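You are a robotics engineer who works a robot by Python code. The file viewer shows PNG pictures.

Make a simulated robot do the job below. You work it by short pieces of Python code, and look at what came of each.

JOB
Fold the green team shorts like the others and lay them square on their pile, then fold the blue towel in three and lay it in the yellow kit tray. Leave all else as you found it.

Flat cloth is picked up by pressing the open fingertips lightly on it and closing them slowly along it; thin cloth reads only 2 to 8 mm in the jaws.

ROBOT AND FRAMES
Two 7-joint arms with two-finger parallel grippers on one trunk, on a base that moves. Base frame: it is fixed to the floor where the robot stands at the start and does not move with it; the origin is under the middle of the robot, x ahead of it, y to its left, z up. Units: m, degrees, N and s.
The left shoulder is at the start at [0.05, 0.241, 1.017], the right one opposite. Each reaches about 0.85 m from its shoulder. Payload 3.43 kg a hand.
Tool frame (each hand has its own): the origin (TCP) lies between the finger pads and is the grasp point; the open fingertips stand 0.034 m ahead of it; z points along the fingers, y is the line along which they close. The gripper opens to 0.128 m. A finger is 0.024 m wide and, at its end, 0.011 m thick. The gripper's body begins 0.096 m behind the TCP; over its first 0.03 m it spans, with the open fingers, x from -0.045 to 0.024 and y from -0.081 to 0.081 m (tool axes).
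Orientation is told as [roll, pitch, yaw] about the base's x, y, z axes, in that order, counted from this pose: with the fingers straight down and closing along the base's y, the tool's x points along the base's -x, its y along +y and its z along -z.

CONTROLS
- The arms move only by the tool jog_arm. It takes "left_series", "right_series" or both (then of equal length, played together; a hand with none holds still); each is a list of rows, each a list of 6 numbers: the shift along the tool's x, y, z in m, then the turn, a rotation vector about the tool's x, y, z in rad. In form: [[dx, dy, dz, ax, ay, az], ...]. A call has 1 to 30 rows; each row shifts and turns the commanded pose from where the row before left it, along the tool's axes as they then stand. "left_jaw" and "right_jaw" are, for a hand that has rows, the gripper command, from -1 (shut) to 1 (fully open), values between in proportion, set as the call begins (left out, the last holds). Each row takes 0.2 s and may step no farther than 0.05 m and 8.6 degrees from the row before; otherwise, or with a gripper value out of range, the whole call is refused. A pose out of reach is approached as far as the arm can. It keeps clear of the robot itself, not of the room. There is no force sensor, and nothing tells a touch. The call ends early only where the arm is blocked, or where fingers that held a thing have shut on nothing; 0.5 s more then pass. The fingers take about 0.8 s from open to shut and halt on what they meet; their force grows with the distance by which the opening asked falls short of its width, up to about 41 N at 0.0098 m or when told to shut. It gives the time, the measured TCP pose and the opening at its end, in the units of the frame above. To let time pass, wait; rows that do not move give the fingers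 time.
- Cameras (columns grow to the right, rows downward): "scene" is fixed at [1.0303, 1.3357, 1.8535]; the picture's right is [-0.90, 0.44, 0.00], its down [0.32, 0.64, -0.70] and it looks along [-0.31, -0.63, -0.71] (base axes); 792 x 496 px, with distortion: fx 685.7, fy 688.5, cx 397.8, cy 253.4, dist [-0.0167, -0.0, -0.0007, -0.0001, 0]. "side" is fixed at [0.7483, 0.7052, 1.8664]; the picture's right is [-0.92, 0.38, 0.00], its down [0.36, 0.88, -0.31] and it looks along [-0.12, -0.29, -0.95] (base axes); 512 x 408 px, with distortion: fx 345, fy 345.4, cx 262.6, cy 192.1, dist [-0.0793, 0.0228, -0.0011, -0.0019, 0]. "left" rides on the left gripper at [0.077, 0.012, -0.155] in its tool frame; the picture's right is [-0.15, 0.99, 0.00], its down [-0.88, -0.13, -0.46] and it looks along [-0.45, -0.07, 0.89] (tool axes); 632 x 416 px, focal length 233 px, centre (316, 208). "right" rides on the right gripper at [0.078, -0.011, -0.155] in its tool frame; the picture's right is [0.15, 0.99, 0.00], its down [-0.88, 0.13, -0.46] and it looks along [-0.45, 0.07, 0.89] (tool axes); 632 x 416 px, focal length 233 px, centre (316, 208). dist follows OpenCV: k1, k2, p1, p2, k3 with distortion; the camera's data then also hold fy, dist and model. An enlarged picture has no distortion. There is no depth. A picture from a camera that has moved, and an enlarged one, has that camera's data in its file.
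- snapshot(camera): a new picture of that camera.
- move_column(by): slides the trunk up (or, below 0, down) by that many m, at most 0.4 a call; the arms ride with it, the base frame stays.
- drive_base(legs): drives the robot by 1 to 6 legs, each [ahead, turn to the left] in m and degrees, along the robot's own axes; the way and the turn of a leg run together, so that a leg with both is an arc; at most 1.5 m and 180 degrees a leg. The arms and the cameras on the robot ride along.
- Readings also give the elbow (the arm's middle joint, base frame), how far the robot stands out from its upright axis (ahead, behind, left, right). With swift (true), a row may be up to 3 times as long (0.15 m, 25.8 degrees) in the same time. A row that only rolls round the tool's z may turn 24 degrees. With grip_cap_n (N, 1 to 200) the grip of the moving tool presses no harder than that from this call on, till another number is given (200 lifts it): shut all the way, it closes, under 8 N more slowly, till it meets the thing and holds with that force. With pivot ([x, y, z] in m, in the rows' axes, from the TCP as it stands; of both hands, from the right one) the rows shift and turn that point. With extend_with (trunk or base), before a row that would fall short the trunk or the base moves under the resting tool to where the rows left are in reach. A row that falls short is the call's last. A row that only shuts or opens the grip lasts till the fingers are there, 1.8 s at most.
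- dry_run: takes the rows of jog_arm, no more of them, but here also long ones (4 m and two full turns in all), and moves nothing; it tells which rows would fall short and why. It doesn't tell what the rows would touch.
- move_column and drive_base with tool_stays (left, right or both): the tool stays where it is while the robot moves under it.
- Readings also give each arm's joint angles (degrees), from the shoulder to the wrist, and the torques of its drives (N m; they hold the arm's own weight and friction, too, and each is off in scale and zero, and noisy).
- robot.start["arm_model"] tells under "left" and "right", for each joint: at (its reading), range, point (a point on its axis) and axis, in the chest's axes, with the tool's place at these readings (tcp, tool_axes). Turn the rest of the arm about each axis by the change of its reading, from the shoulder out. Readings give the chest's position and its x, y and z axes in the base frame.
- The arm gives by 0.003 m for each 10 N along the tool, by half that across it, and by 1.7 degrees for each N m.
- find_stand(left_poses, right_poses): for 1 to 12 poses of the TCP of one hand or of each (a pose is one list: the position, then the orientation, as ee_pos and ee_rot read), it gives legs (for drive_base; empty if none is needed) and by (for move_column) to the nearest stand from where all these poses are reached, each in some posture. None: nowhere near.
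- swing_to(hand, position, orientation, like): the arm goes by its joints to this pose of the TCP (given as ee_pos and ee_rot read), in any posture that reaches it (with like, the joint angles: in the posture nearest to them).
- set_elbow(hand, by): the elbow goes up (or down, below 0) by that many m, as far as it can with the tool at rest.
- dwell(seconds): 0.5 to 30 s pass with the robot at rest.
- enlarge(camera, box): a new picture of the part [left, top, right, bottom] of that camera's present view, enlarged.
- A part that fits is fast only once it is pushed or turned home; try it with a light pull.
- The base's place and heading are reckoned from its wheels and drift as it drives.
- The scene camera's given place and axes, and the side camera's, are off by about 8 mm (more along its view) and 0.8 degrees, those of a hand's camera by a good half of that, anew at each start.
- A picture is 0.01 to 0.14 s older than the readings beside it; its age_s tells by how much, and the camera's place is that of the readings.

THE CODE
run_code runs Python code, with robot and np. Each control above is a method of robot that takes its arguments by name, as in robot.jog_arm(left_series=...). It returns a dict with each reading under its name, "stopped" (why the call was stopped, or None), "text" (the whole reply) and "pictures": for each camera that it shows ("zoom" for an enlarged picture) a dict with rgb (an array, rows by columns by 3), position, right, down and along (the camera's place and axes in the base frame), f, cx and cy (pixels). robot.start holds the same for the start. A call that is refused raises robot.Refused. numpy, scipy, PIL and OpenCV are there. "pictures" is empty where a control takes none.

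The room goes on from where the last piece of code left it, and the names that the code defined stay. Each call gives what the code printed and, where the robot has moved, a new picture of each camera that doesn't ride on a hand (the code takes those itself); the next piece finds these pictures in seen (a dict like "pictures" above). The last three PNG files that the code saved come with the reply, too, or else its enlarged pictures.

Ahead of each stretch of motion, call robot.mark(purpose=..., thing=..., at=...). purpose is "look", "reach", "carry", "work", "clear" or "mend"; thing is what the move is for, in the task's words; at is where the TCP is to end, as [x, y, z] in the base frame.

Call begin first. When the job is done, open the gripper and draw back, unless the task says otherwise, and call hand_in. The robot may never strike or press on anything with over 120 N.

Request:
begin()

```text
The code runs in /workdir/runs/start0.
time: 0.0
left_ee_pos: [0.4258, 0.3615, 1.0069]
left_ee_rot: [0.0, -0.1, 0.1]
left_width: 0.128
left_joint angles: [-21.9, 131.6, 34.5, 91.5, 128.2, -93.9, 23.4]
left_joint torques: [8.52, 6.47, 4.97, -3.77, 0.01, -0.06, 0.03]
left_elbow: [0.145, 0.465, 1.21]
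right_ee_pos: [0.4379, -0.0449, 0.9867]
right_ee_rot: [0.0, 0.0, 0.1]
right_width: 0.128
right_joint angles: [121.2, 16.9, -94.6, 83.8, -60.8, 97.8, -112.4]
right_joint torques: [13.89, 1.7, 3.9, -1.1, 0.31, 0.05, -0.1]
right_elbow: [0.31, -0.312, 1.172]
trunk travel left (down, up): [-0.188, 0.213]
robot x, y, heading: [-0.0017, -0.0002, -0.0]
stands out: [0.48, 0.28, 0.54, 0.37]
chest position: [-0.0, 0.0, 1.0171]
chest axes: [[1.0, 0.0, 0.0], [0.0, 1.0, 0.0], [0.0, 0.0, 1.0]]
at 0 s; pictures: scene, side
```

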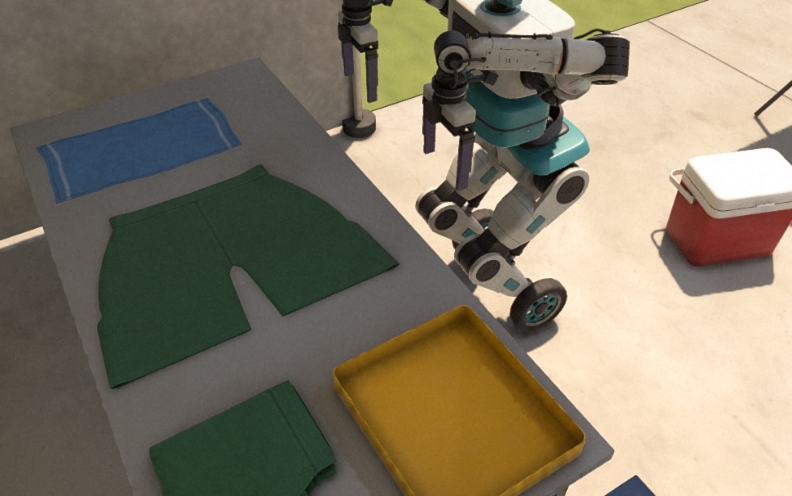

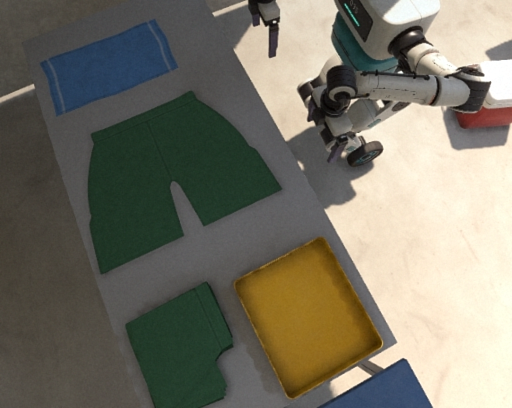

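```python
import numpy as np, cv2, json
from PIL import Image
print(robot.start.keys())
for k,v in robot.start['pictures'].items():
    print(k,{kk:(vv if kk!='rgb' else vv.shape) for kk,vv in v.items()})
print(robot.start['arm_model'])
z=robot.enlarge(camera='side',box=[105,265,265,408])
print({kk:(vv if kk!='rgb' else vv.shape) for kk,vv in z['pictures']['zoom'].items()})
Image.fromarray(z['pictures']['zoom']['rgb']).save('a.png')
z2=robot.enlarge(camera='scene',box=[130,360,350,496])
Image.fromarray(z2['pictures']['zoom']['rgb']).save('b.png')
z3=robot.enlarge(camera='scene',box=[70,140,420,410])
Image.fromarray(z3['pictures']['zoom']['rgb']).save('c.png')
```

```text
dict_keys(['stopped', 'text', 'time', 'left_ee_pos', 'left_ee_rot', 'left_width', 'left_joint angles', 'left_joint torques', 'left_elbow', 'right_ee_pos', 'right_ee_rot', 'right_width', 'right_joint angles', 'right_joint torques', 'right_elbow', 'trunk travel left (down, up)', 'robot x, y, heading', 'stands out', 'chest position', 'chest axes', 'pictures', 'arm_model'])
scene {'position': array([1.0303, 1.3357, 1.8535]), 'right': array([-0.8972,  0.4415,  0.    ]), 'down': array([ 0.3157,  0.6414, -0.6992]), 'along': array([-0.3087, -0.6274, -0.7149]), 'f': 685.7, 'cx': 397.8, 'cy': 253.4, 'fy': 688.5, 'dist': array([-0.0167, -0.    , -0.0007, -0.0001,  0.    ]), 'model': 'radial', 'age_s': 0.098, 'rgb': (496, 792, 3)}
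right {'position': array([ 0.3592, -0.0563,  1.1422]), 'right': array([-1.476e-01,  9.890e-01, -5.000e-04]), 'down': array([0.8805, 0.1317, 0.4554]), 'along': array([ 0.4505,  0.0668, -0.8902]), 'f': 233.4, 'cx': 316.0, 'cy': 208.0, 'age_s': 0.044, 'rgb': (416, 632, 3)}
left {'position': array([0.348 , 0.3733, 1.1624]), 'right': array([ 1.451e-01,  9.894e-01, -1.000e-04]), 'down': array([ 0.8803, -0.1291,  0.4566]), 'along': array([ 0.4518, -0.0663, -0.8897]), 'f': 233.4, 'cx': 316.0, 'cy': 208.0, 'age_s': 0.033, 'rgb': (416, 632, 3)}
side {'position': array([0.7483, 0.7052, 1.8664]), 'right': array([-0.9249,  0.3802,  0.    ]), 'down': array([ 0.3614,  0.8791, -0.3108]), 'along': array([-0.1182, -0.2875, -0.9505]), 'f': 345.0, 'cx': 262.6, 'cy': 192.1, 'fy': 345.4, 'dist': array([-0.0793,  0.0228, -0.0011, -0.0019,  0.    ]), 'model': 'radial', 'age_s': 0.064, 'rgb': (408, 512, 3)}
{'left': {'at': [-21.93, 131.61, 34.52, 91.49, 128.24, -93.91, 23.43], 'range': [[-66.0, 170.0], [-23.0, 147.0], [-147.0, 147.0], [2.0, 144.0], [-164.0, 164.0], [-115.0, 115.0], [-172.0, 172.0]], 'point': [[0.05, 0.1767, 0.0], [0.05, 0.2411, 0.0], [0.0731, 0.3107, 0.0573], [0.1453, 0.4654, 0.1927], [0.2387, 0.4422, 0.2117], [0.4255, 0.3615, 0.2258], [0.4256, 0.3615, 0.1708]], 'axis': [[0.0, -1.0, 0.0], [0.9277, 0.0, -0.3734], [-0.248, -0.7476, -0.6161], [0.2956, 0.5472, -0.7831], [-0.9158, 0.3956, -0.0693], [-0.3965, -0.918, -0.0008], [-0.0013, -0.0004, 1.0]], 'slides': [False, False, False, False, False, False, False], 'tcp': [0.4258, 0.3616, -0.0102], 'tool_axes': [[-1.0, -0.0013, -0.0013], [-0.0013, 1.0, 0.0004], [0.0013, 0.0004, -1.0]]}, 'right': {'at': [121.21, 16.88, -94.55, 83.78, -60.77, 97.77, -112.36], 'range': [[-66.0, 170.0], [-23.0, 147.0], [-147.0, 147.0], [2.0, 144.0], [-164.0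, 164.0], [-115.0, 115.0], [-172.0, 172.0]], 'point': [[0.05, -0.1768, 0.0], [0.05, -0.2412, 0.0], [0.1261, -0.2682, 0.0461], [0.3095, -0.3121, 0.1553], [0.3612, -0.2319, 0.178], [0.4379, -0.0449, 0.2056], [0.4379, -0.0449, 0.1506]], 'axis': [[0.0, -1.0, 0.0], [0.5181, 0.0, -0.8553], [0.8185, -0.2903, 0.4958], [-0.4967, 0.076, 0.8646], [0.3757, 0.9168, 0.1353], [-0.9253, 0.3792, -0.0002], [0.0002, 0.0, -1.0]], 'slides': [False, False, False, False, False, False, False], 'tcp': [0.4379, -0.0449, -0.0304], 'tool_axes': [[-1.0, -0.0013, -0.0002], [-0.0013, 1.0, 0.0], [0.0002, 0.0, -1.0]]}}
{'position': array([0.7483, 0.7052, 1.8664]), 'right': array([-0.9249,  0.3802,  0.    ]), 'down': array([ 0.3614,  0.8791, -0.3108]), 'along': array([-0.1182, -0.2875, -0.9505]), 'f': 929.0, 'cx': 472.9, 'cy': -197.0, 'age_s': 0.064, 'rgb': (410, 512, 3)}
at 0 s; pictures: a.png, b.png, c.png
```

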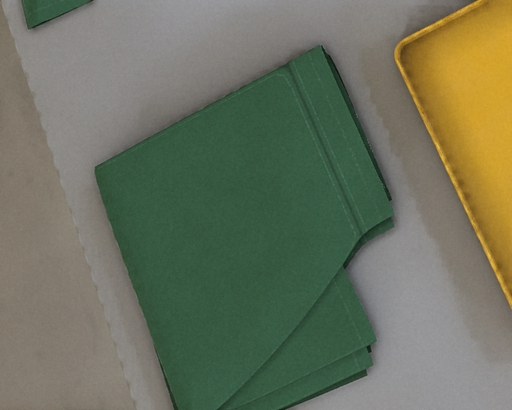

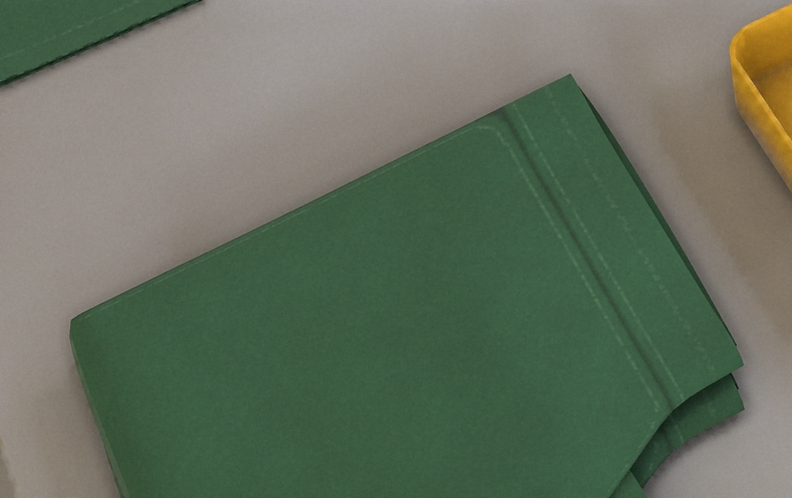

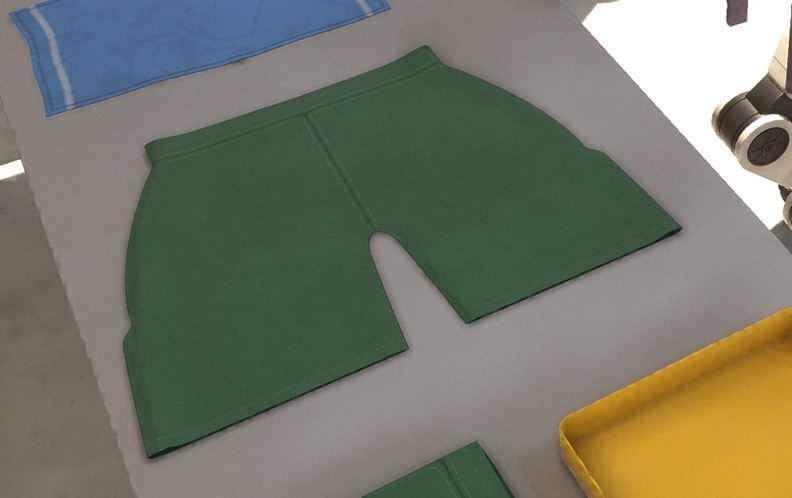

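```python
P0=robot.start['pictures']
for n in ['left','right']:
    Image.fromarray(P0[n]['rgb']).resize((1264,832),Image.LANCZOS).save(n+'.png')
z=robot.enlarge(camera='side',box=[190,275,270,408])
Image.fromarray(z['pictures']['zoom']['rgb']).save('a.png')
```

```text
at 0 s; pictures: left.png, right.png, a.png
```

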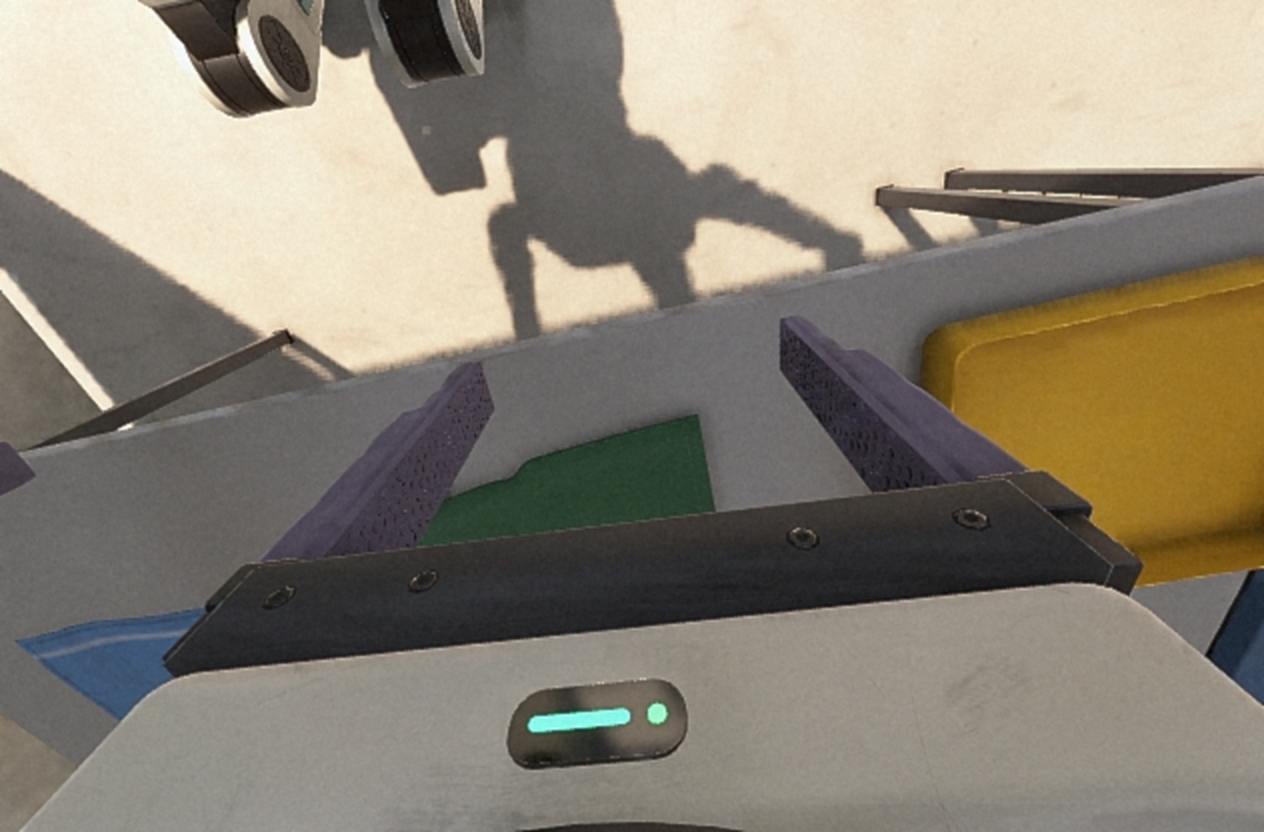

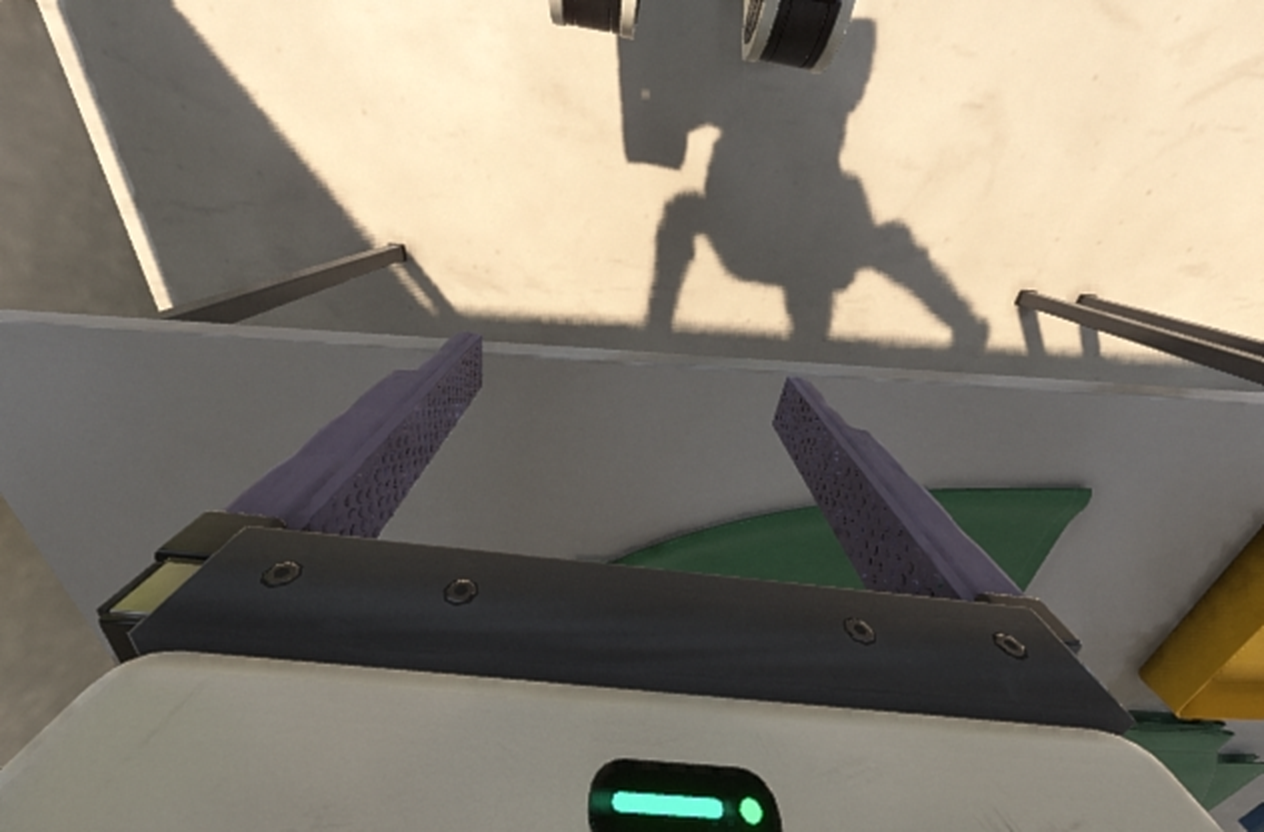

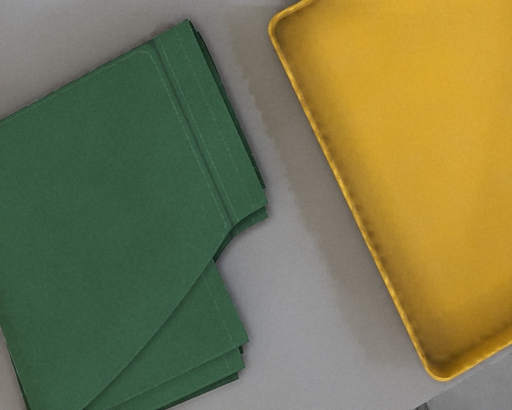

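```python
def ray(c,u,v):
    fy=c.get('fy',c['f'])
    if 'dist' in c and c['dist'] is not None:
        K=np.array([[c['f'],0,c['cx']],[0,fy,c['cy']],[0,0,1.]])
        p=cv2.undistortPoints(np.array([[[u,v]]],float),K,np.array(c['dist'],float))[0,0]
    else: p=[(u-c['cx'])/c['f'],(v-c['cy'])/fy]
    d=p[0]*np.array(c['right'])+p[1]*np.array(c['down'])+np.array(c['along'])
    return np.array(c['position']),d/np.linalg.norm(d)
def onz(c,u,v,z):
    o,d=ray(c,u,v); return o+d*(z-o[2])/d[2]
def proj(c,P):
    P=np.atleast_2d(P)-c['position']
    x=P@c['right']/(P@c['along']); y=P@c['down']/(P@c['along'])
    if 'dist' in c and c['dist'] is not None:
        k1,k2,p1,p2,k3=c['dist']; r2=x*x+y*y; g=1+k1*r2+k2*r2**2+k3*r2**3
        x,y=x*g+2*p1*x*y+p2*(r2+2*x*x), y*g+p1*(r2+2*y*y)+2*p2*x*y
    return np.stack([c['f']*x+c['cx'],c.get('fy',c['f'])*y+c['cy']],-1)
def tri(*rs):
    A=np.zeros((3,3));b=np.zeros(3)
    for o,d in rs:
        M=np.eye(3)-np.outer(d,d);A+=M;b+=M@o
    p=np.linalg.solve(A,b)
    return p,[float(np.linalg.norm(np.cross(p-o,d))) for o,d in rs]
sc,sd,lf,rt=[P0[k] for k in ['scene','side','left','right']]
pts={'hemNear':((398.5,265.5),(281,188.5)),'hemFar':((111,388),(101,273)),'inNear':((283,315),(204,226)),'inFar':((250,329),(184,235)),
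'wNear':((261,164.5),(191,91)),'wFar':((110,218),(91,133.5)),'crotch':((235,265.5),(174,180.5)),
'tw1':((37.5,147),(41,62)),'tw2':((56,202),(57,114)),'tw3':((208,98),(155,19)),'tw4':((241,143),(177,68)),'tabNL':((613,452),(396,343)),'tabFR':((11,128),(22,45)),'pile':((289,380),(207,281))}
for k,(a,b) in pts.items():
    p,e=tri(ray(sc,*a),ray(sd,*b)); print(k,p.round(3),np.round(e,4))
print(tri(ray(lf,696/2,415/2),ray(rt,1091/2,489/2)))
print(tri(ray(lf,696/2,415/2),ray(rt,1091/2,489/2),ray(sc,398.5,265.5),ray(sd,281,188.5)))
```

```text
hemNear [0.543 0.363 0.703] [0.006 0.006]
hemFar [1.206 0.416 0.714] [0.0025 0.0025]
inNear [0.838 0.392 0.713] [0.0018 0.0018]
inFar [0.912 0.395 0.709] [0.0021 0.0021]
wNear [ 0.708 -0.162  0.68 ] [0.0032 0.0032]
wFar [ 1.124 -0.125  0.685] [0.0035 0.0035]
crotch [0.885 0.186 0.692] [0.002 0.002]
tw1 [ 1.268 -0.594  0.64 ] [0.0068 0.0068]
tw2 [ 1.245 -0.288  0.657] [0.0044 0.0044]
tw3 [ 0.736 -0.662  0.609] [0.0016 0.0016]
tw4 [ 0.725 -0.306  0.662] [0.0017 0.0017]
tabNL [0.419 0.97  0.742] [0.0053 0.0053]
tabFR [ 1.328 -0.71   0.653] [0.0076 0.0076]
pile [0.887 0.572 0.741] [0.0014 0.0014]
(array([0.54905118, 0.40277078, 0.7861931 ]), [0.002313581299306607, 0.002313581299306431])
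(array([0.55852773, 0.40329491, 0.77248689]), [0.004348398011800238, 0.012071638820411165, 0.02025454768975502, 0.018035264356069114])
at 0 s; pictures: none, as the robot has not moved
```

```python
def zoom(cam,box):
    return robot.enlarge(camera=cam,box=[int(b) for b in box])['pictures']['zoom']
def hires(cam,base,scale=3,tile=None):
    # mosaic of enlarged tiles in an ideal pinhole camera (no distortion), scale x native
    H,W=base['rgb'].shape[:2]
    out=np.zeros((H*scale,W*scale,3),np.uint8)
    f=base['f']*scale; cx=(base['cx']+.5)*scale-.5; cy=(base['cy']+.5)*scale-.5
    n=scale+1
    best=np.full(out.shape[:2],-1.)
    U,V=np.meshgrid(np.arange(W*scale),np.arange(H*scale))
    for i in range(n):
        for j in range(n):
            w=W/scale;h=H/scale
            l=i*(W-w)/(n-1);t=j*(H-h)/(n-1)
            z=zoom(cam,[l,t,l+w,t+h])
            mx=((U-cx)/f*z['f']+z['cx']).astype(np.float32);my=((V-cy)/f*z['f']+z['cy']).astype(np.float32)
            zh,zw=z['rgb'].shape[:2]
            d=np.minimum(np.minimum(mx,zw-1-mx),np.minimum(my,zh-1-my))
            im=cv2.remap(z['rgb'],mx,my,cv2.INTER_LINEAR)
            m=(d>best)&(d>=0); out[m]=im[m]; best[m]=d[m]
    return dict(rgb=out,f=f,cx=cx,cy=cy,position=z['position'],right=z['right'],down=z['down'],along=z['along'])
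import time
t=time.time()
Hsc=hires('scene',sc,2);Hsd=hires('side',sd,3)
print(time.time()-t)
Image.fromarray(Hsc['rgb']).save('a.png');Image.fromarray(Hsd['rgb']).save('b.png')
```

```text
14.731971025466919
at 0 s; pictures: a.png, b.png
```

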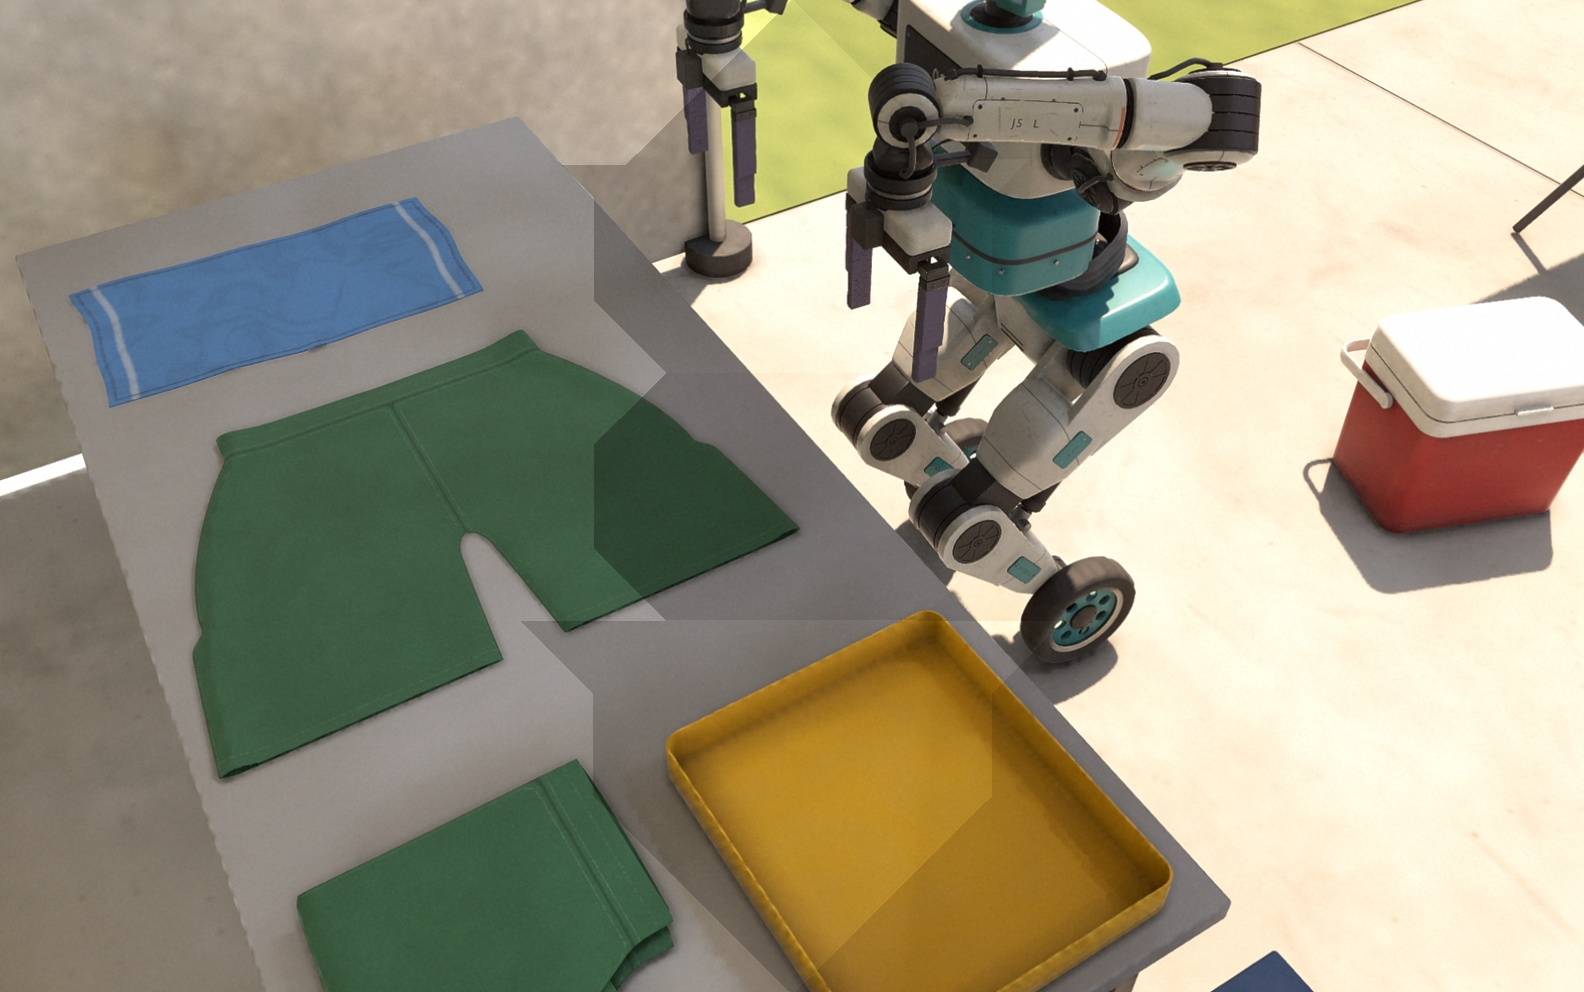

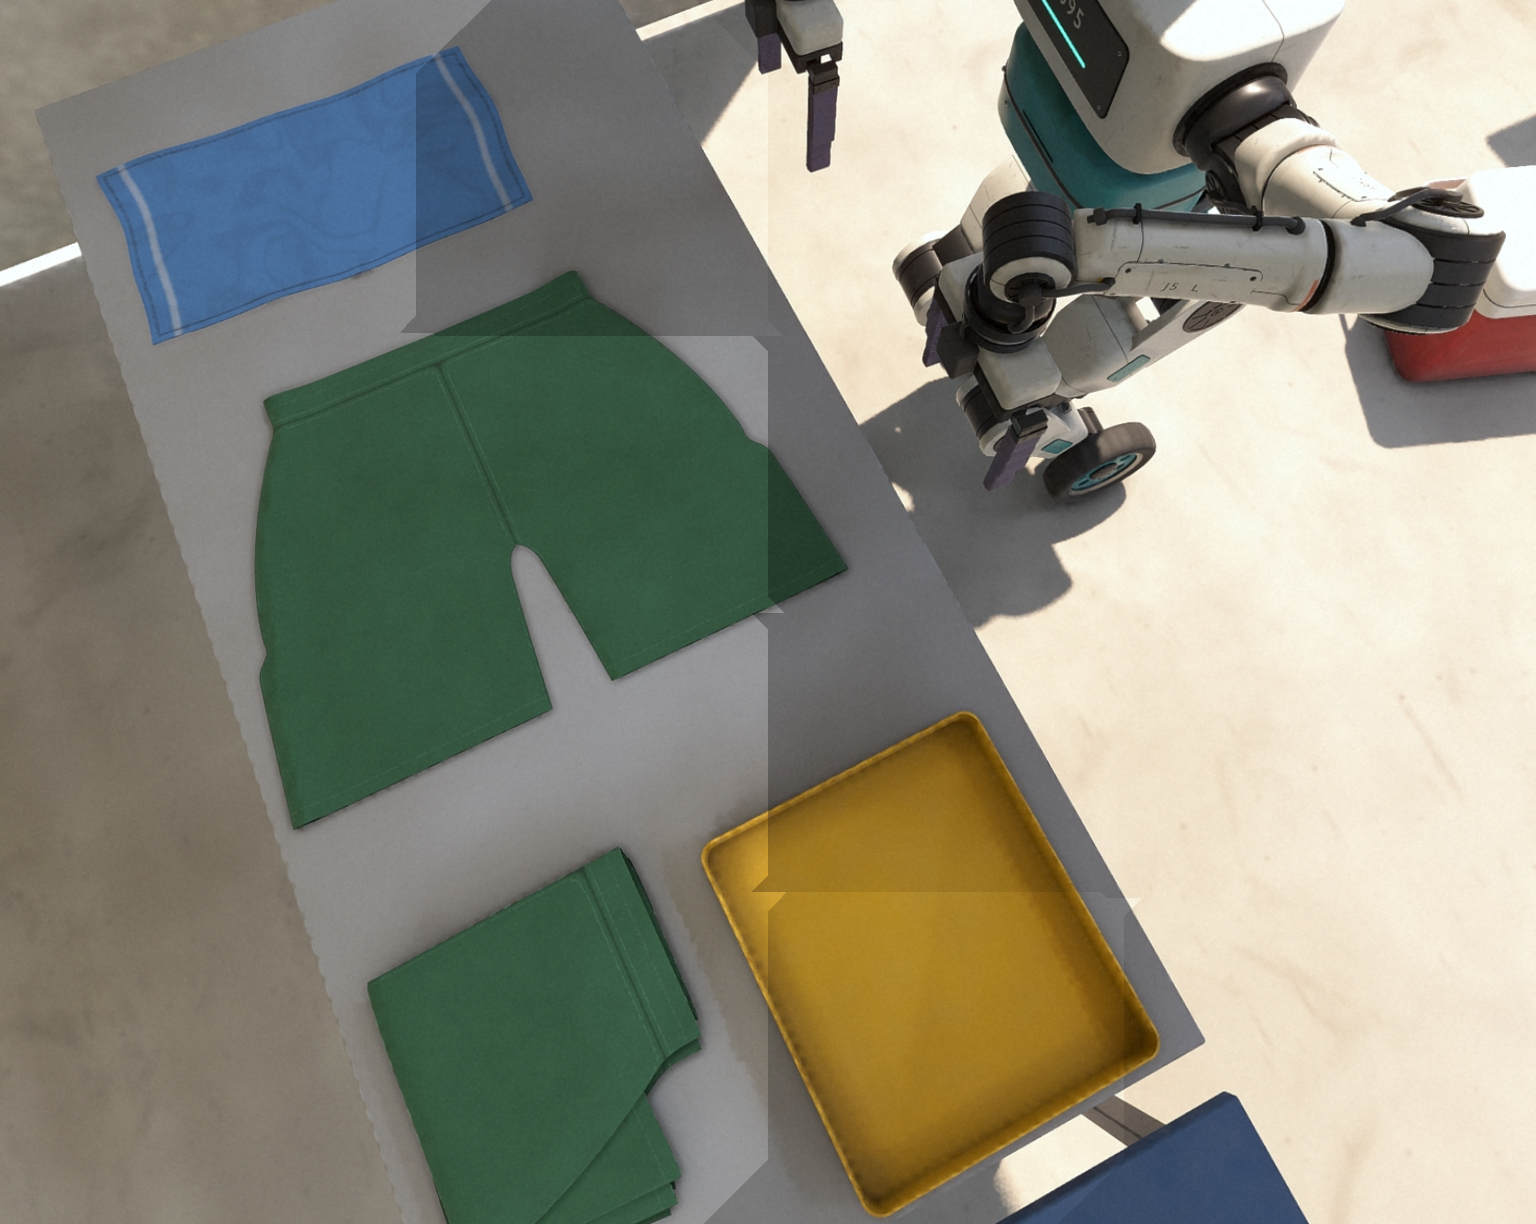

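```python
from scipy.optimize import least_squares
from scipy.spatial.transform import Rotation as Rot
def adj(c,d):
    c=dict(c);R=Rot.from_rotvec(d[3:]).as_matrix()
    c['position']=np.array(c['position'])+d[:3]
    for k in ['right','down','along']: c[k]=R@np.array(c[k])
    return c
obs={ # name: (height above table or None, {cam:(u,v)})
'hemNear':(0.004,{'sc':(799,529),'sd':(848,568),'lf':(696/2-.25,415/2-.25),'rt':(1091/2-.25,489/2-.25)}),
'hemFar':(0.004,{'sc':(221,777),'sd':(295,828)}),
'inNear':(0.004,{'sc':(566,631),'sd':(612,680)}),
'inFar':(0.004,{'sc':(502,659),'sd':(552,708)}),
'wNear':(0.006,{'sc':(522,330),'sd':(574,270)}),
'wFar':(0.006,{'sc':(216,438),'sd':(264,401)}),
'crotch':(0.004,{'sc':(470,532),'sd':(520,544)}),
'tw1':(0.002,{'sc':(70,295),'sd':(97,177)}),
'tw2':(0.002,{'sc':(110,407),'sd':(154,345)}),
'tw3':(0.002,{'sc':(415,197),'sd':(458,46),'lf':(17/2,641/2)}),
'tw4':(0.002,{'sc':(483,290),'sd':(532,200)}),
'tabNL':(0,{'sc':(1230,902),'sd':(1205,1041)}),
'tabFR':(0,{'sc':(17,257),'sd':(37,110)}),
'pileA':(None,{'sc':(577,760),'sd':(619,848)}),
'pileB':(None,{'sc':(298,899),'sd':(368,984)}),
'pileC':(None,{'sc':(672,922),'sd':(698,1037)}),
'notch':(0.004,{'sc':(694,441),'sd':(748,439),'lf':(515/2,475/2)}),
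}
L=np.array(robot.start['left_ee_pos']);Rr=np.array(robot.start['right_ee_pos'])
known=[(L+[0,.075,-.034],{'sc':(924,379),'sd':(994,488)}),(L+[0,-.064,-.034],{'sc':(859,306),'sd':(931,364)}),
(Rr+[0,.075,-.034],{'sc':(744,204),'sd':(818,169)}),(Rr+[0,-.064,-.034],{'sc':(697,152),'sd':(769,71)})]
edge={'sc':[(520,118),(1230,902),(800,426)][:2],'sd':[(622,0),(1205,1041)],'lf':[(60/2,446/2),(640/2,316/2),(1260/2,176/2)],'rt':[(5/2,312/2),(640/2,350/2),(1260/2,392/2)]}
cams0={'sc':Hsc,'sd':Hsd,'lf':lf,'rt':rt};cn=list(cams0)
names=list(obs)
def unpack(x):
    D={k:x[6*i:6*i+6] for i,k in enumerate(cn)}
    return D,x[24],x[25:27],x[27:].reshape(-1,3)
def res(x):
    D,zt,e,P=unpack(x);C={k:adj(cams0[k],D[k]) for k in cn};r=[]
    for k in cn:
        s=1 if k in('sc','sd') else .55
        r+=list(D[k][:3]/(0.006*s))+list(D[k][3:]/np.radians(.5*s))
    for n,p in zip(names,P):
        h,o=obs[n]
        if h is not None:r.append((p[2]-zt-h)/0.002)
        for k,uv in o.items(): r+=list((proj(C[k],p)[0]-uv)/(1.2 if k in('sc','sd') else .8))
    for p,o in known:
        for k,uv in o.items(): r+=list((proj(C[k],p)[0]-uv)/2.)
    for k in edge:
        for uv in edge[k]:
            p=onz(C[k],*uv,zt); r.append((p[0]-e[0]-e[1]*p[1])/0.003)
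    return np.array(r)
x0=np.r_[np.zeros(24),.74,.42,0,np.ravel([onz(Hsd,*obs[n][1]['sd'],.74) for n in names])]
s=least_squares(res,x0);D,zt,e,P=unpack(s.x)
cov=np.linalg.inv(s.jac.T@s.jac)
print('cost',s.cost,len(s.fun),'zt',zt,np.sqrt(cov[24,24]),'edge',e)
for k in cn: print(k,D[k][:3].round(4),np.degrees(D[k][3:]).round(2))
for n,p in zip(names,P):print(n,p.round(4))
print(s.fun.round(1))
```

```text
cost 22.28992221416257 140 zt 0.7761029282752845 0.0025557003630963227 edge [ 0.48330275 -0.07561383]
sc [-0.0013  0.0074  0.007 ] [-0.73  0.62 -0.43]
sd [-0.0011  0.0033 -0.006 ] [0.41 0.23 0.54]
lf [ 0.0016 -0.0007  0.0015] [ 0.06 -0.08 -0.09]
rt [ 0.      0.0003 -0.0018] [-0.07  0.07 -0.04]
hemNear [0.5495 0.4031 0.7827]
hemFar [1.1761 0.4514 0.7806]
inNear [0.8283 0.4258 0.7803]
inFar [0.8975 0.4308 0.7795]
wNear [ 0.708  -0.069   0.7836]
wFar [ 1.0951 -0.033   0.7827]
crotch [0.8737 0.2433 0.7796]
tw1 [ 1.218  -0.4175  0.7784]
tw2 [ 1.1999 -0.1552  0.778 ]
tw3 [ 0.7429 -0.4518  0.7781]
tw4 [ 0.7246 -0.1863  0.7782]
tabNL [0.4136 0.9716 0.7762]
tabFR [ 1.2727 -0.5511  0.7752]
pileA [0.8756 0.5942 0.7996]
pileB [1.1371 0.6247 0.8031]
pileC [0.8616 0.7852 0.8021]
notch [0.5936 0.2181 0.7804]
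[-0.2  1.2  1.2 -1.5  1.2 -0.9 -0.2  0.5 -1.   0.8  0.5  1.1  0.5 -0.2
  0.5  0.2 -0.3 -0.3  0.   0.1 -0.5 -0.2  0.2 -0.2  1.3 -0.3 -0.1 -1.4
  0.1  0.6 -0.9  0.1 -1.2  0.3  0.1  0.3 -0.1 -0.3  0.1 -0.3  0.1  0.3
 -0.1 -0.3  0.3 -0.3 -0.3  0.3  0.7  0.3  1.5 -0.2 -1.   0.3  0.3  0.6
 -0.2 -0.4 -0.3 -0.1 -0.4  0.1  0.3  0.1 -0.4  0.   0.4 -0.1 -0.  -0.
 -0.1  0.   0.1 -0.   0.  -0.4 -0.   0.1  0.1 -0.1  0.  -0.3  0.   0.3
 -0.   0.1  0.6 -0.1 -0.7  0.  -0.5  0.1 -1.  -0.1  0.7  0.   0.  -0.
 -0.  -0.  -0.   0.   0.  -0.6 -0.   0.7  0.   0.1  0.4  0.4  0.2  0.6
 -1.1  0.6 -0.4  0.6  0.7  0.3 -0.5  0.3  1.4  0.4 -0.4  0.1 -0.7 -0.2
  0.  -0.6 -0.3 -0.4  1.2  1.5 -0.   1.  -0.3 -0.4 -0.8  0.5 -1.2 -1.5]
at 0 s; pictures: none, as the robot has not moved
```

```python
CAL={'scene':D['sc'].copy(),'side':D['sd'].copy(),'left':D['lf'].copy(),'right':D['rt'].copy()}
ZT=0.776
def cal(c,name): return adj(c,CAL[name])
def ortho(c,z,xr=(0.35,1.35),yr=(-0.6,1.05),ppm=900,grid=True):
    # picture: up=+x, left=+y
    W=int((yr[1]-yr[0])*ppm);H=int((xr[1]-xr[0])*ppm)
    U,V=np.meshgrid(np.arange(W),np.arange(H))
    Pp=np.stack([xr[1]-V/ppm,yr[1]-U/ppm,np.full(U.shape,z)],-1).reshape(-1,3)
    uv=proj(c,Pp).reshape(H,W,2).astype(np.float32)
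    im=cv2.remap(c['rgb'],uv[...,0],uv[...,1],cv2.INTER_CUBIC)
    if grid:
        ov=im.copy();st=0.1 if ppm<1500 else 0.05
        for x in np.arange(np.ceil(xr[0]/st)*st,xr[1],st):
            v=int(round((xr[1]-x)*ppm));cv2.line(ov,(0,v),(W,v),(255,255,255),1);cv2.putText(im,'%.2f'%x,(2,v-2),0,.45,(255,255,0),1);cv2.putText(ov,'%.2f'%x,(2,v-2),0,.45,(255,255,0),1)
        for y in np.arange(np.ceil(yr[0]/st)*st,yr[1],st):
            u=int(round((yr[1]-y)*ppm));cv2.line(ov,(u,0),(u,H),(255,255,255),1);cv2.putText(im,'%.2f'%y,(u+2,14),0,.45,(255,255,0),1);cv2.putText(ov,'%.2f'%y,(u+2,14),0,.45,(255,255,0),1)
        im=cv2.addWeighted(im,.75,ov,.25,0)
    return im
def save(im,n): Image.fromarray(im).save(n)
Csc=cal(Hsc,'scene');Csd=cal(Hsd,'side')
save(ortho(Csd,.78),'a.png');save(ortho(Csd,.801,(0.8,1.2),(0.55,1.0),2200),'b.png')
for n,a,b in [('trayNR',(928,612),(962,714)),('trayFR',(668,745),(703,857)),('trayNL',(1170,875),(1158,1043))]:
    print(n,tri(ray(Csc,*a),ray(Csd,*b)))
```

```text
trayNR (array([0.50775368, 0.60205496, 0.82727763]), [0.0016963812136543026, 0.0016963812136545698])
trayFR (array([0.79977413, 0.63513245, 0.82728913]), [3.50121752280455e-07, 3.501217517072051e-07])
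trayNL (array([0.46952337, 0.94523334, 0.8237649 ]), [0.0009182966979326844, 0.0009182966979327807])
at 0 s; pictures: a.png, b.png
```

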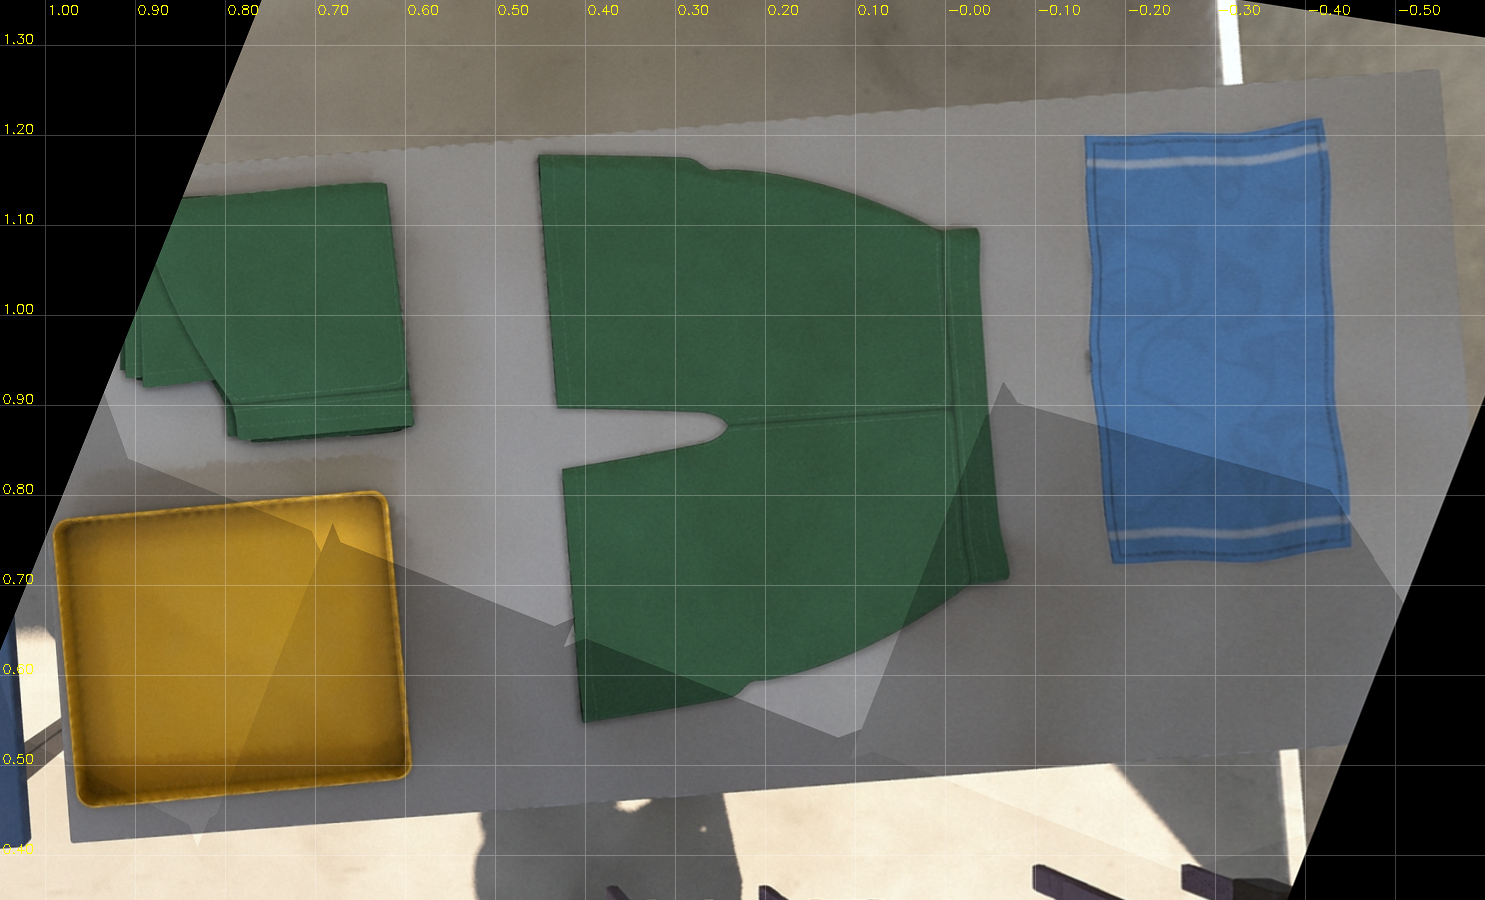

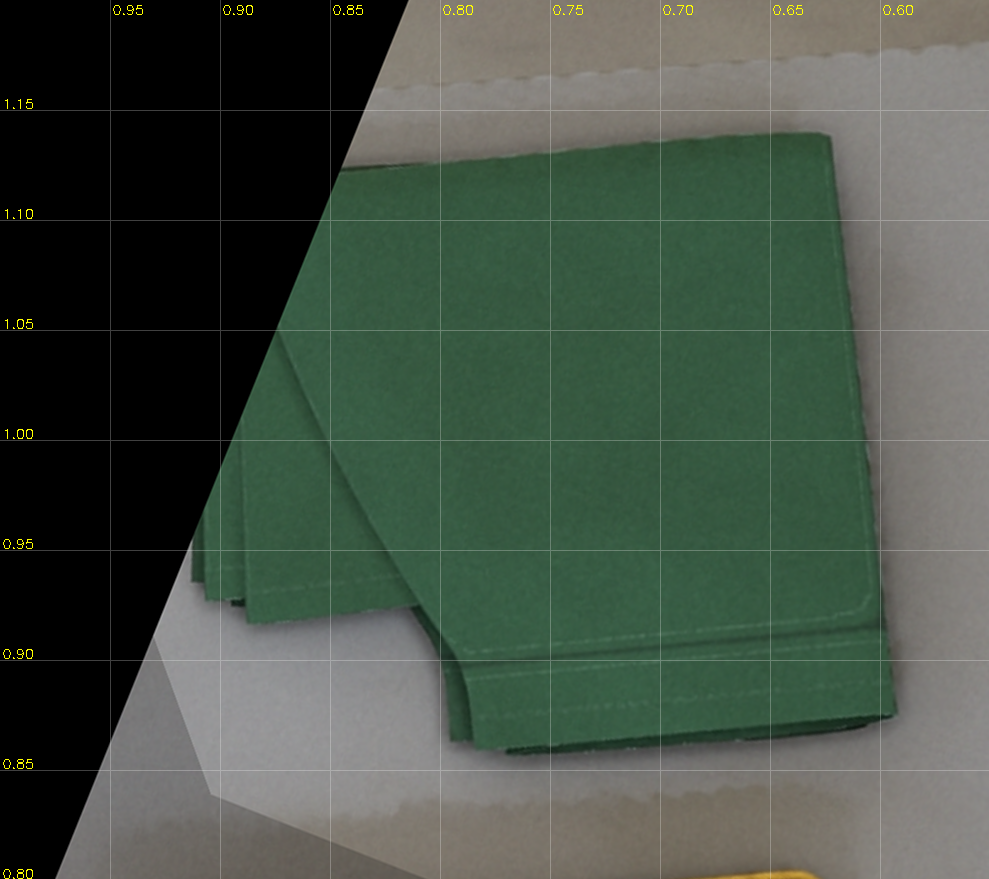

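```python
Z1=zoom('scene',[400,0,680,340]);save(Z1['rgb'],'a.png')
Z2=zoom('side',[290,0,430,175]);save(Z2['rgb'],'b.png')
Z3=zoom('scene',[270,215,410,325]);save(Z3['rgb'],'c.png')
print(Z1['rgb'].shape,Z2['rgb'].shape)
Clf=cal(lf,'left');Crt=cal(rt,'right')
print('foot L',onz(Clf,885/2,197/2,0),onz(Crt,1025/2,298/2,0))
print('foot L2',onz(Clf,953/2,180/2,0),onz(Crt,1088/2,302/2,0))
print('foot R',onz(Clf,287/2,336/2,0),onz(Crt,400/2,252/2,0))
print('pole',onz(Csc,717,265,0),'wall',onz(Csc,0,485,0),onz(Csc,80,460,0))
```

```text
(498, 792, 3) (410, 512, 3)
foot L [0.47595198 0.93322361 0.        ] [0.47597932 0.92357044 0.        ]
foot L2 [0.46299349 1.07968982 0.        ] [0.46245743 1.08019786 0.        ]
foot R [ 0.58260516 -0.55859542  0.        ] [ 0.59055244 -0.56922175  0.        ]
pole [-0.01654166 -1.13864811  0.        ] wall [ 1.54508547 -1.08057954  0.        ] [ 1.39708244 -1.08748381  0.        ]
at 0 s; pictures: a.png, b.png, c.png
```

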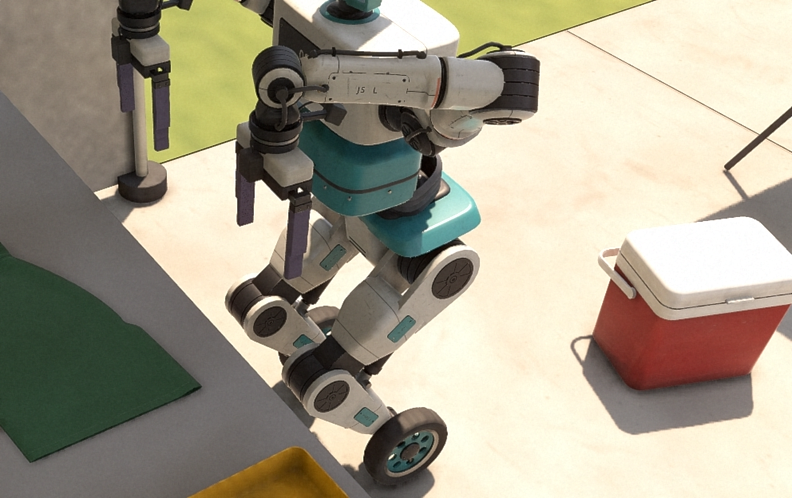

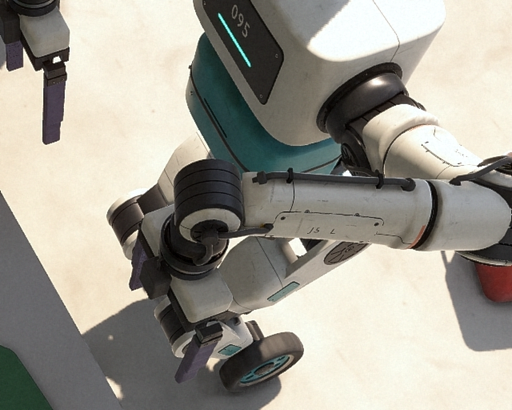

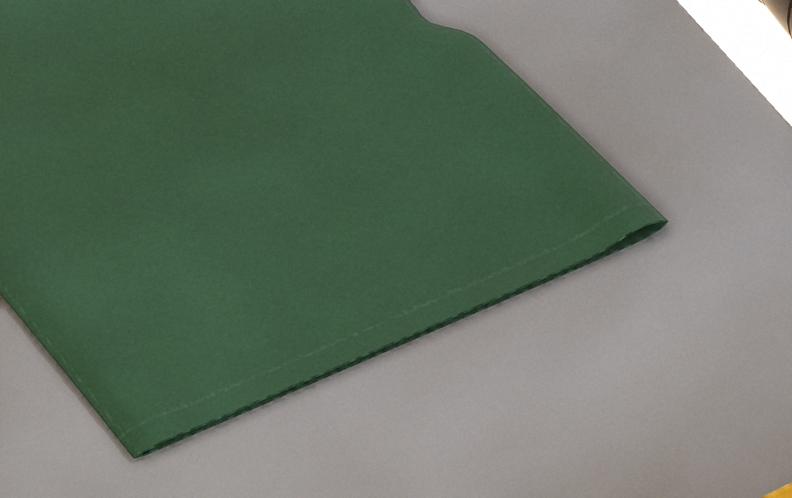

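```python
c1=cal(Z1,'scene');c2=cal(Z2,'side')
def ony(c,u,v,y):
    o,d=ray(c,u,v); return o+d*(y-o[1])/d[1]
print('cyan',ony(c2,234,58,0),'slot',ony(c2,216,130,0))
print('hub',tri(ray(c1,412,452),ray(c2,268,366)))
print('teal patch thigh',tri(ray(c1,400,330),ray(c2,284,292)))
print('patch shin',tri(ray(c1,366,418),ray(c2,232,349)))
print('hip',tri(ray(c1,452,279),ray(c2,345,247)))
print('knee',ony(c1,331,397,.2),ony(c1,269,322,-.1))
for y in (.08,.1,.12): print('teal lower corner',ony(c1,352,215,y),'black',ony(c1,352,192,y))
AM=robot.start['arm_model']
def fk(h,q):
    m=AM[h];dq=np.radians(np.array(q)-m['at']);R=np.eye(3);t=np.zeros(3);pts=[]
    for i in range(7):
        p=np.array(m['point'][i]);a=np.array(m['axis'][i]);a=a/np.linalg.norm(a)
        pts.append(R@p+t)
        Ri=Rot.from_rotvec(a*dq[i]).as_matrix()
        t=t+R@(p-Ri@p);R=R@Ri
    return R@np.array(m['tcp'])+t,R@np.array(m['tool_axes']).T,np.array(pts)
for h in AM:
    p,R,pts=fk(h,AM[h]['at']);print(p,np.linalg.norm(np.diff(pts,axis=0),axis=1).round(3))
    q=list(AM[h]['at']);q[3]=2;p,R,pts=fk(h,q);print('straight',np.linalg.norm(pts[5]-pts[1]))
R0=np.diag([-1.,1,-1])
def rpy(R): return Rot.from_matrix(R@R0.T).as_euler('xyz',degrees=True)
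def Rfrom(e): return Rot.from_euler('xyz',e,degrees=True).as_matrix()@R0
for x in (0.7,0.8,0.9,1.0,1.1):
    print(x,robot.find_stand(left_poses=[[x,0.4,0.81,0,0,0]],right_poses=[[x,0.0,0.81,0,0,0]])['text'])
```

```text
cyan [0.13614243 0.         0.96284024] slot [0.12440865 0.         0.80733575]
hub (array([-0.10562464,  0.2046995 ,  0.08839596]), [0.0024869872037396315, 0.002486987203739726])
teal patch thigh (array([-0.00989558,  0.19092043,  0.49918505]), [0.002461569646483574, 0.0024615696464836])
patch shin (array([0.02861888, 0.18152317, 0.24726738]), [0.0028556424844616043, 0.002855642484461637])
hip (array([-0.12253008,  0.18016672,  0.58051087]), [0.0025311915585215492, 0.002531191558521767])
knee [0.14879361 0.2        0.38549946] [ 0.12126275 -0.1         0.33820779]
teal lower corner [0.06654139 0.08       0.73318999] black [0.07367777 0.08       0.78748141]
teal lower corner [0.08178127 0.1        0.75104091] black [0.08880465 0.1        0.80447267]
teal lower corner [0.09702115 0.12       0.76889183] black [0.10393154 0.12       0.82146392]
[ 0.4258  0.3616 -0.0102] [0.064 0.093 0.218 0.098 0.204 0.055]
straight 0.6106535826476495
[ 0.4379 -0.0449 -0.0304] [0.064 0.093 0.218 0.098 0.204 0.055]
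straight 0.6105978669223723
0.7 legs: [[0.225, 0.0]]
by: 0.0
0.8 legs: [[0.0, 14.0], [0.3092, 0.0], [0.0, -14.0]]
by: 0.0
0.9 legs: [[0.0, 26.6], [0.3354, 0.0], [0.0, -26.6]]
by: 0.0
1.0 legs: None
by: None
1.1 legs: None
by: None
at 0 s; pictures: scene, side
```

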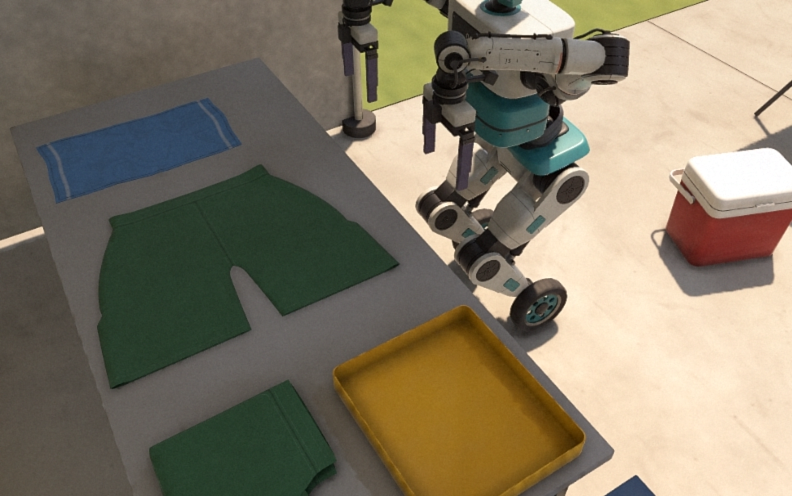

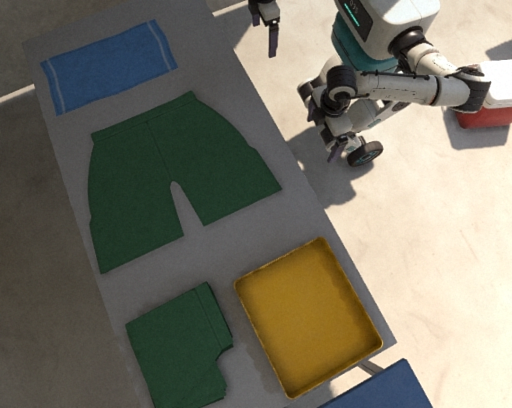

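```python
Z4=zoom('scene',[450,80,610,215]);save(Z4['rgb'],'a.png')
TH=np.arctan(0.0756);O=np.array([0.483,0.]);eu=np.array([np.cos(TH),np.sin(TH)]);ev=np.array([-np.sin(TH),np.cos(TH)])
def T2B(u,v,z): p=O+u*eu+v*ev; return np.array([p[0],p[1],z])
def B2T(p): p=np.asarray(p);d=p[:2]-O; return np.array([d@eu,d@ev]+list(p[2:3]))
for n,p in zip(names,P):print(n,B2T(p).round(3))
def stand(l,r):
    s=robot.find_stand(left_poses=l,right_poses=r)
    if s['legs'] is None: return None
    x=np.zeros(2);h=0
    for a,t in s['legs']:
        x+=a*np.array([np.cos(h),np.sin(h)]);h+=np.radians(t)
    return B2T(x).round(3),round(np.degrees(h),1),s['by']
for tilt in (0,15,25,35,45,55):
    d=np.array([np.sin(np.radians(tilt)),0,-np.cos(np.radians(tilt))])*.034
    print(tilt,'fold',stand([list(T2B(.70,.37,ZT)-d)+[0,-tilt,4]],[list(T2B(.585,-.05,ZT)-d)+[0,-tilt,4]]),
     'pile',stand([list(T2B(.69,.82,.815)-d)+[0,-tilt,4]],[list(T2B(.69,.59,.815)-d)+[0,-tilt,4]]))
print(Rfrom([0,-30,0])[:,2])
```

```text
hemNear [0.097 0.397 0.783]
hemFar [0.725 0.398 0.781]
inNear [0.376 0.399 0.78 ]
inFar [0.446 0.398 0.779]
wNear [ 0.219 -0.086  0.784]
wFar [ 0.608 -0.079  0.783]
crotch [0.408 0.213 0.78 ]
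tw1 [ 0.701 -0.472  0.778]
tw2 [ 0.703 -0.209  0.778]
tw3 [ 0.225 -0.47   0.778]
tw4 [ 0.227 -0.204  0.778]
tabNL [0.004 0.974 0.776]
tabFR [ 0.746 -0.609  0.775]
pileA [0.436 0.563 0.8  ]
pileB [0.699 0.574 0.803]
pileC [0.437 0.754 0.802]
notch [0.127 0.209 0.78 ]
0 fold None pile None
15 fold None pile None
25 fold None pile None
35 fold None pile None
45 fold None pile None
55 fold None pile None
[ 0.5        0.        -0.8660254]
at 0 s; pictures: scene, side, a.png
```

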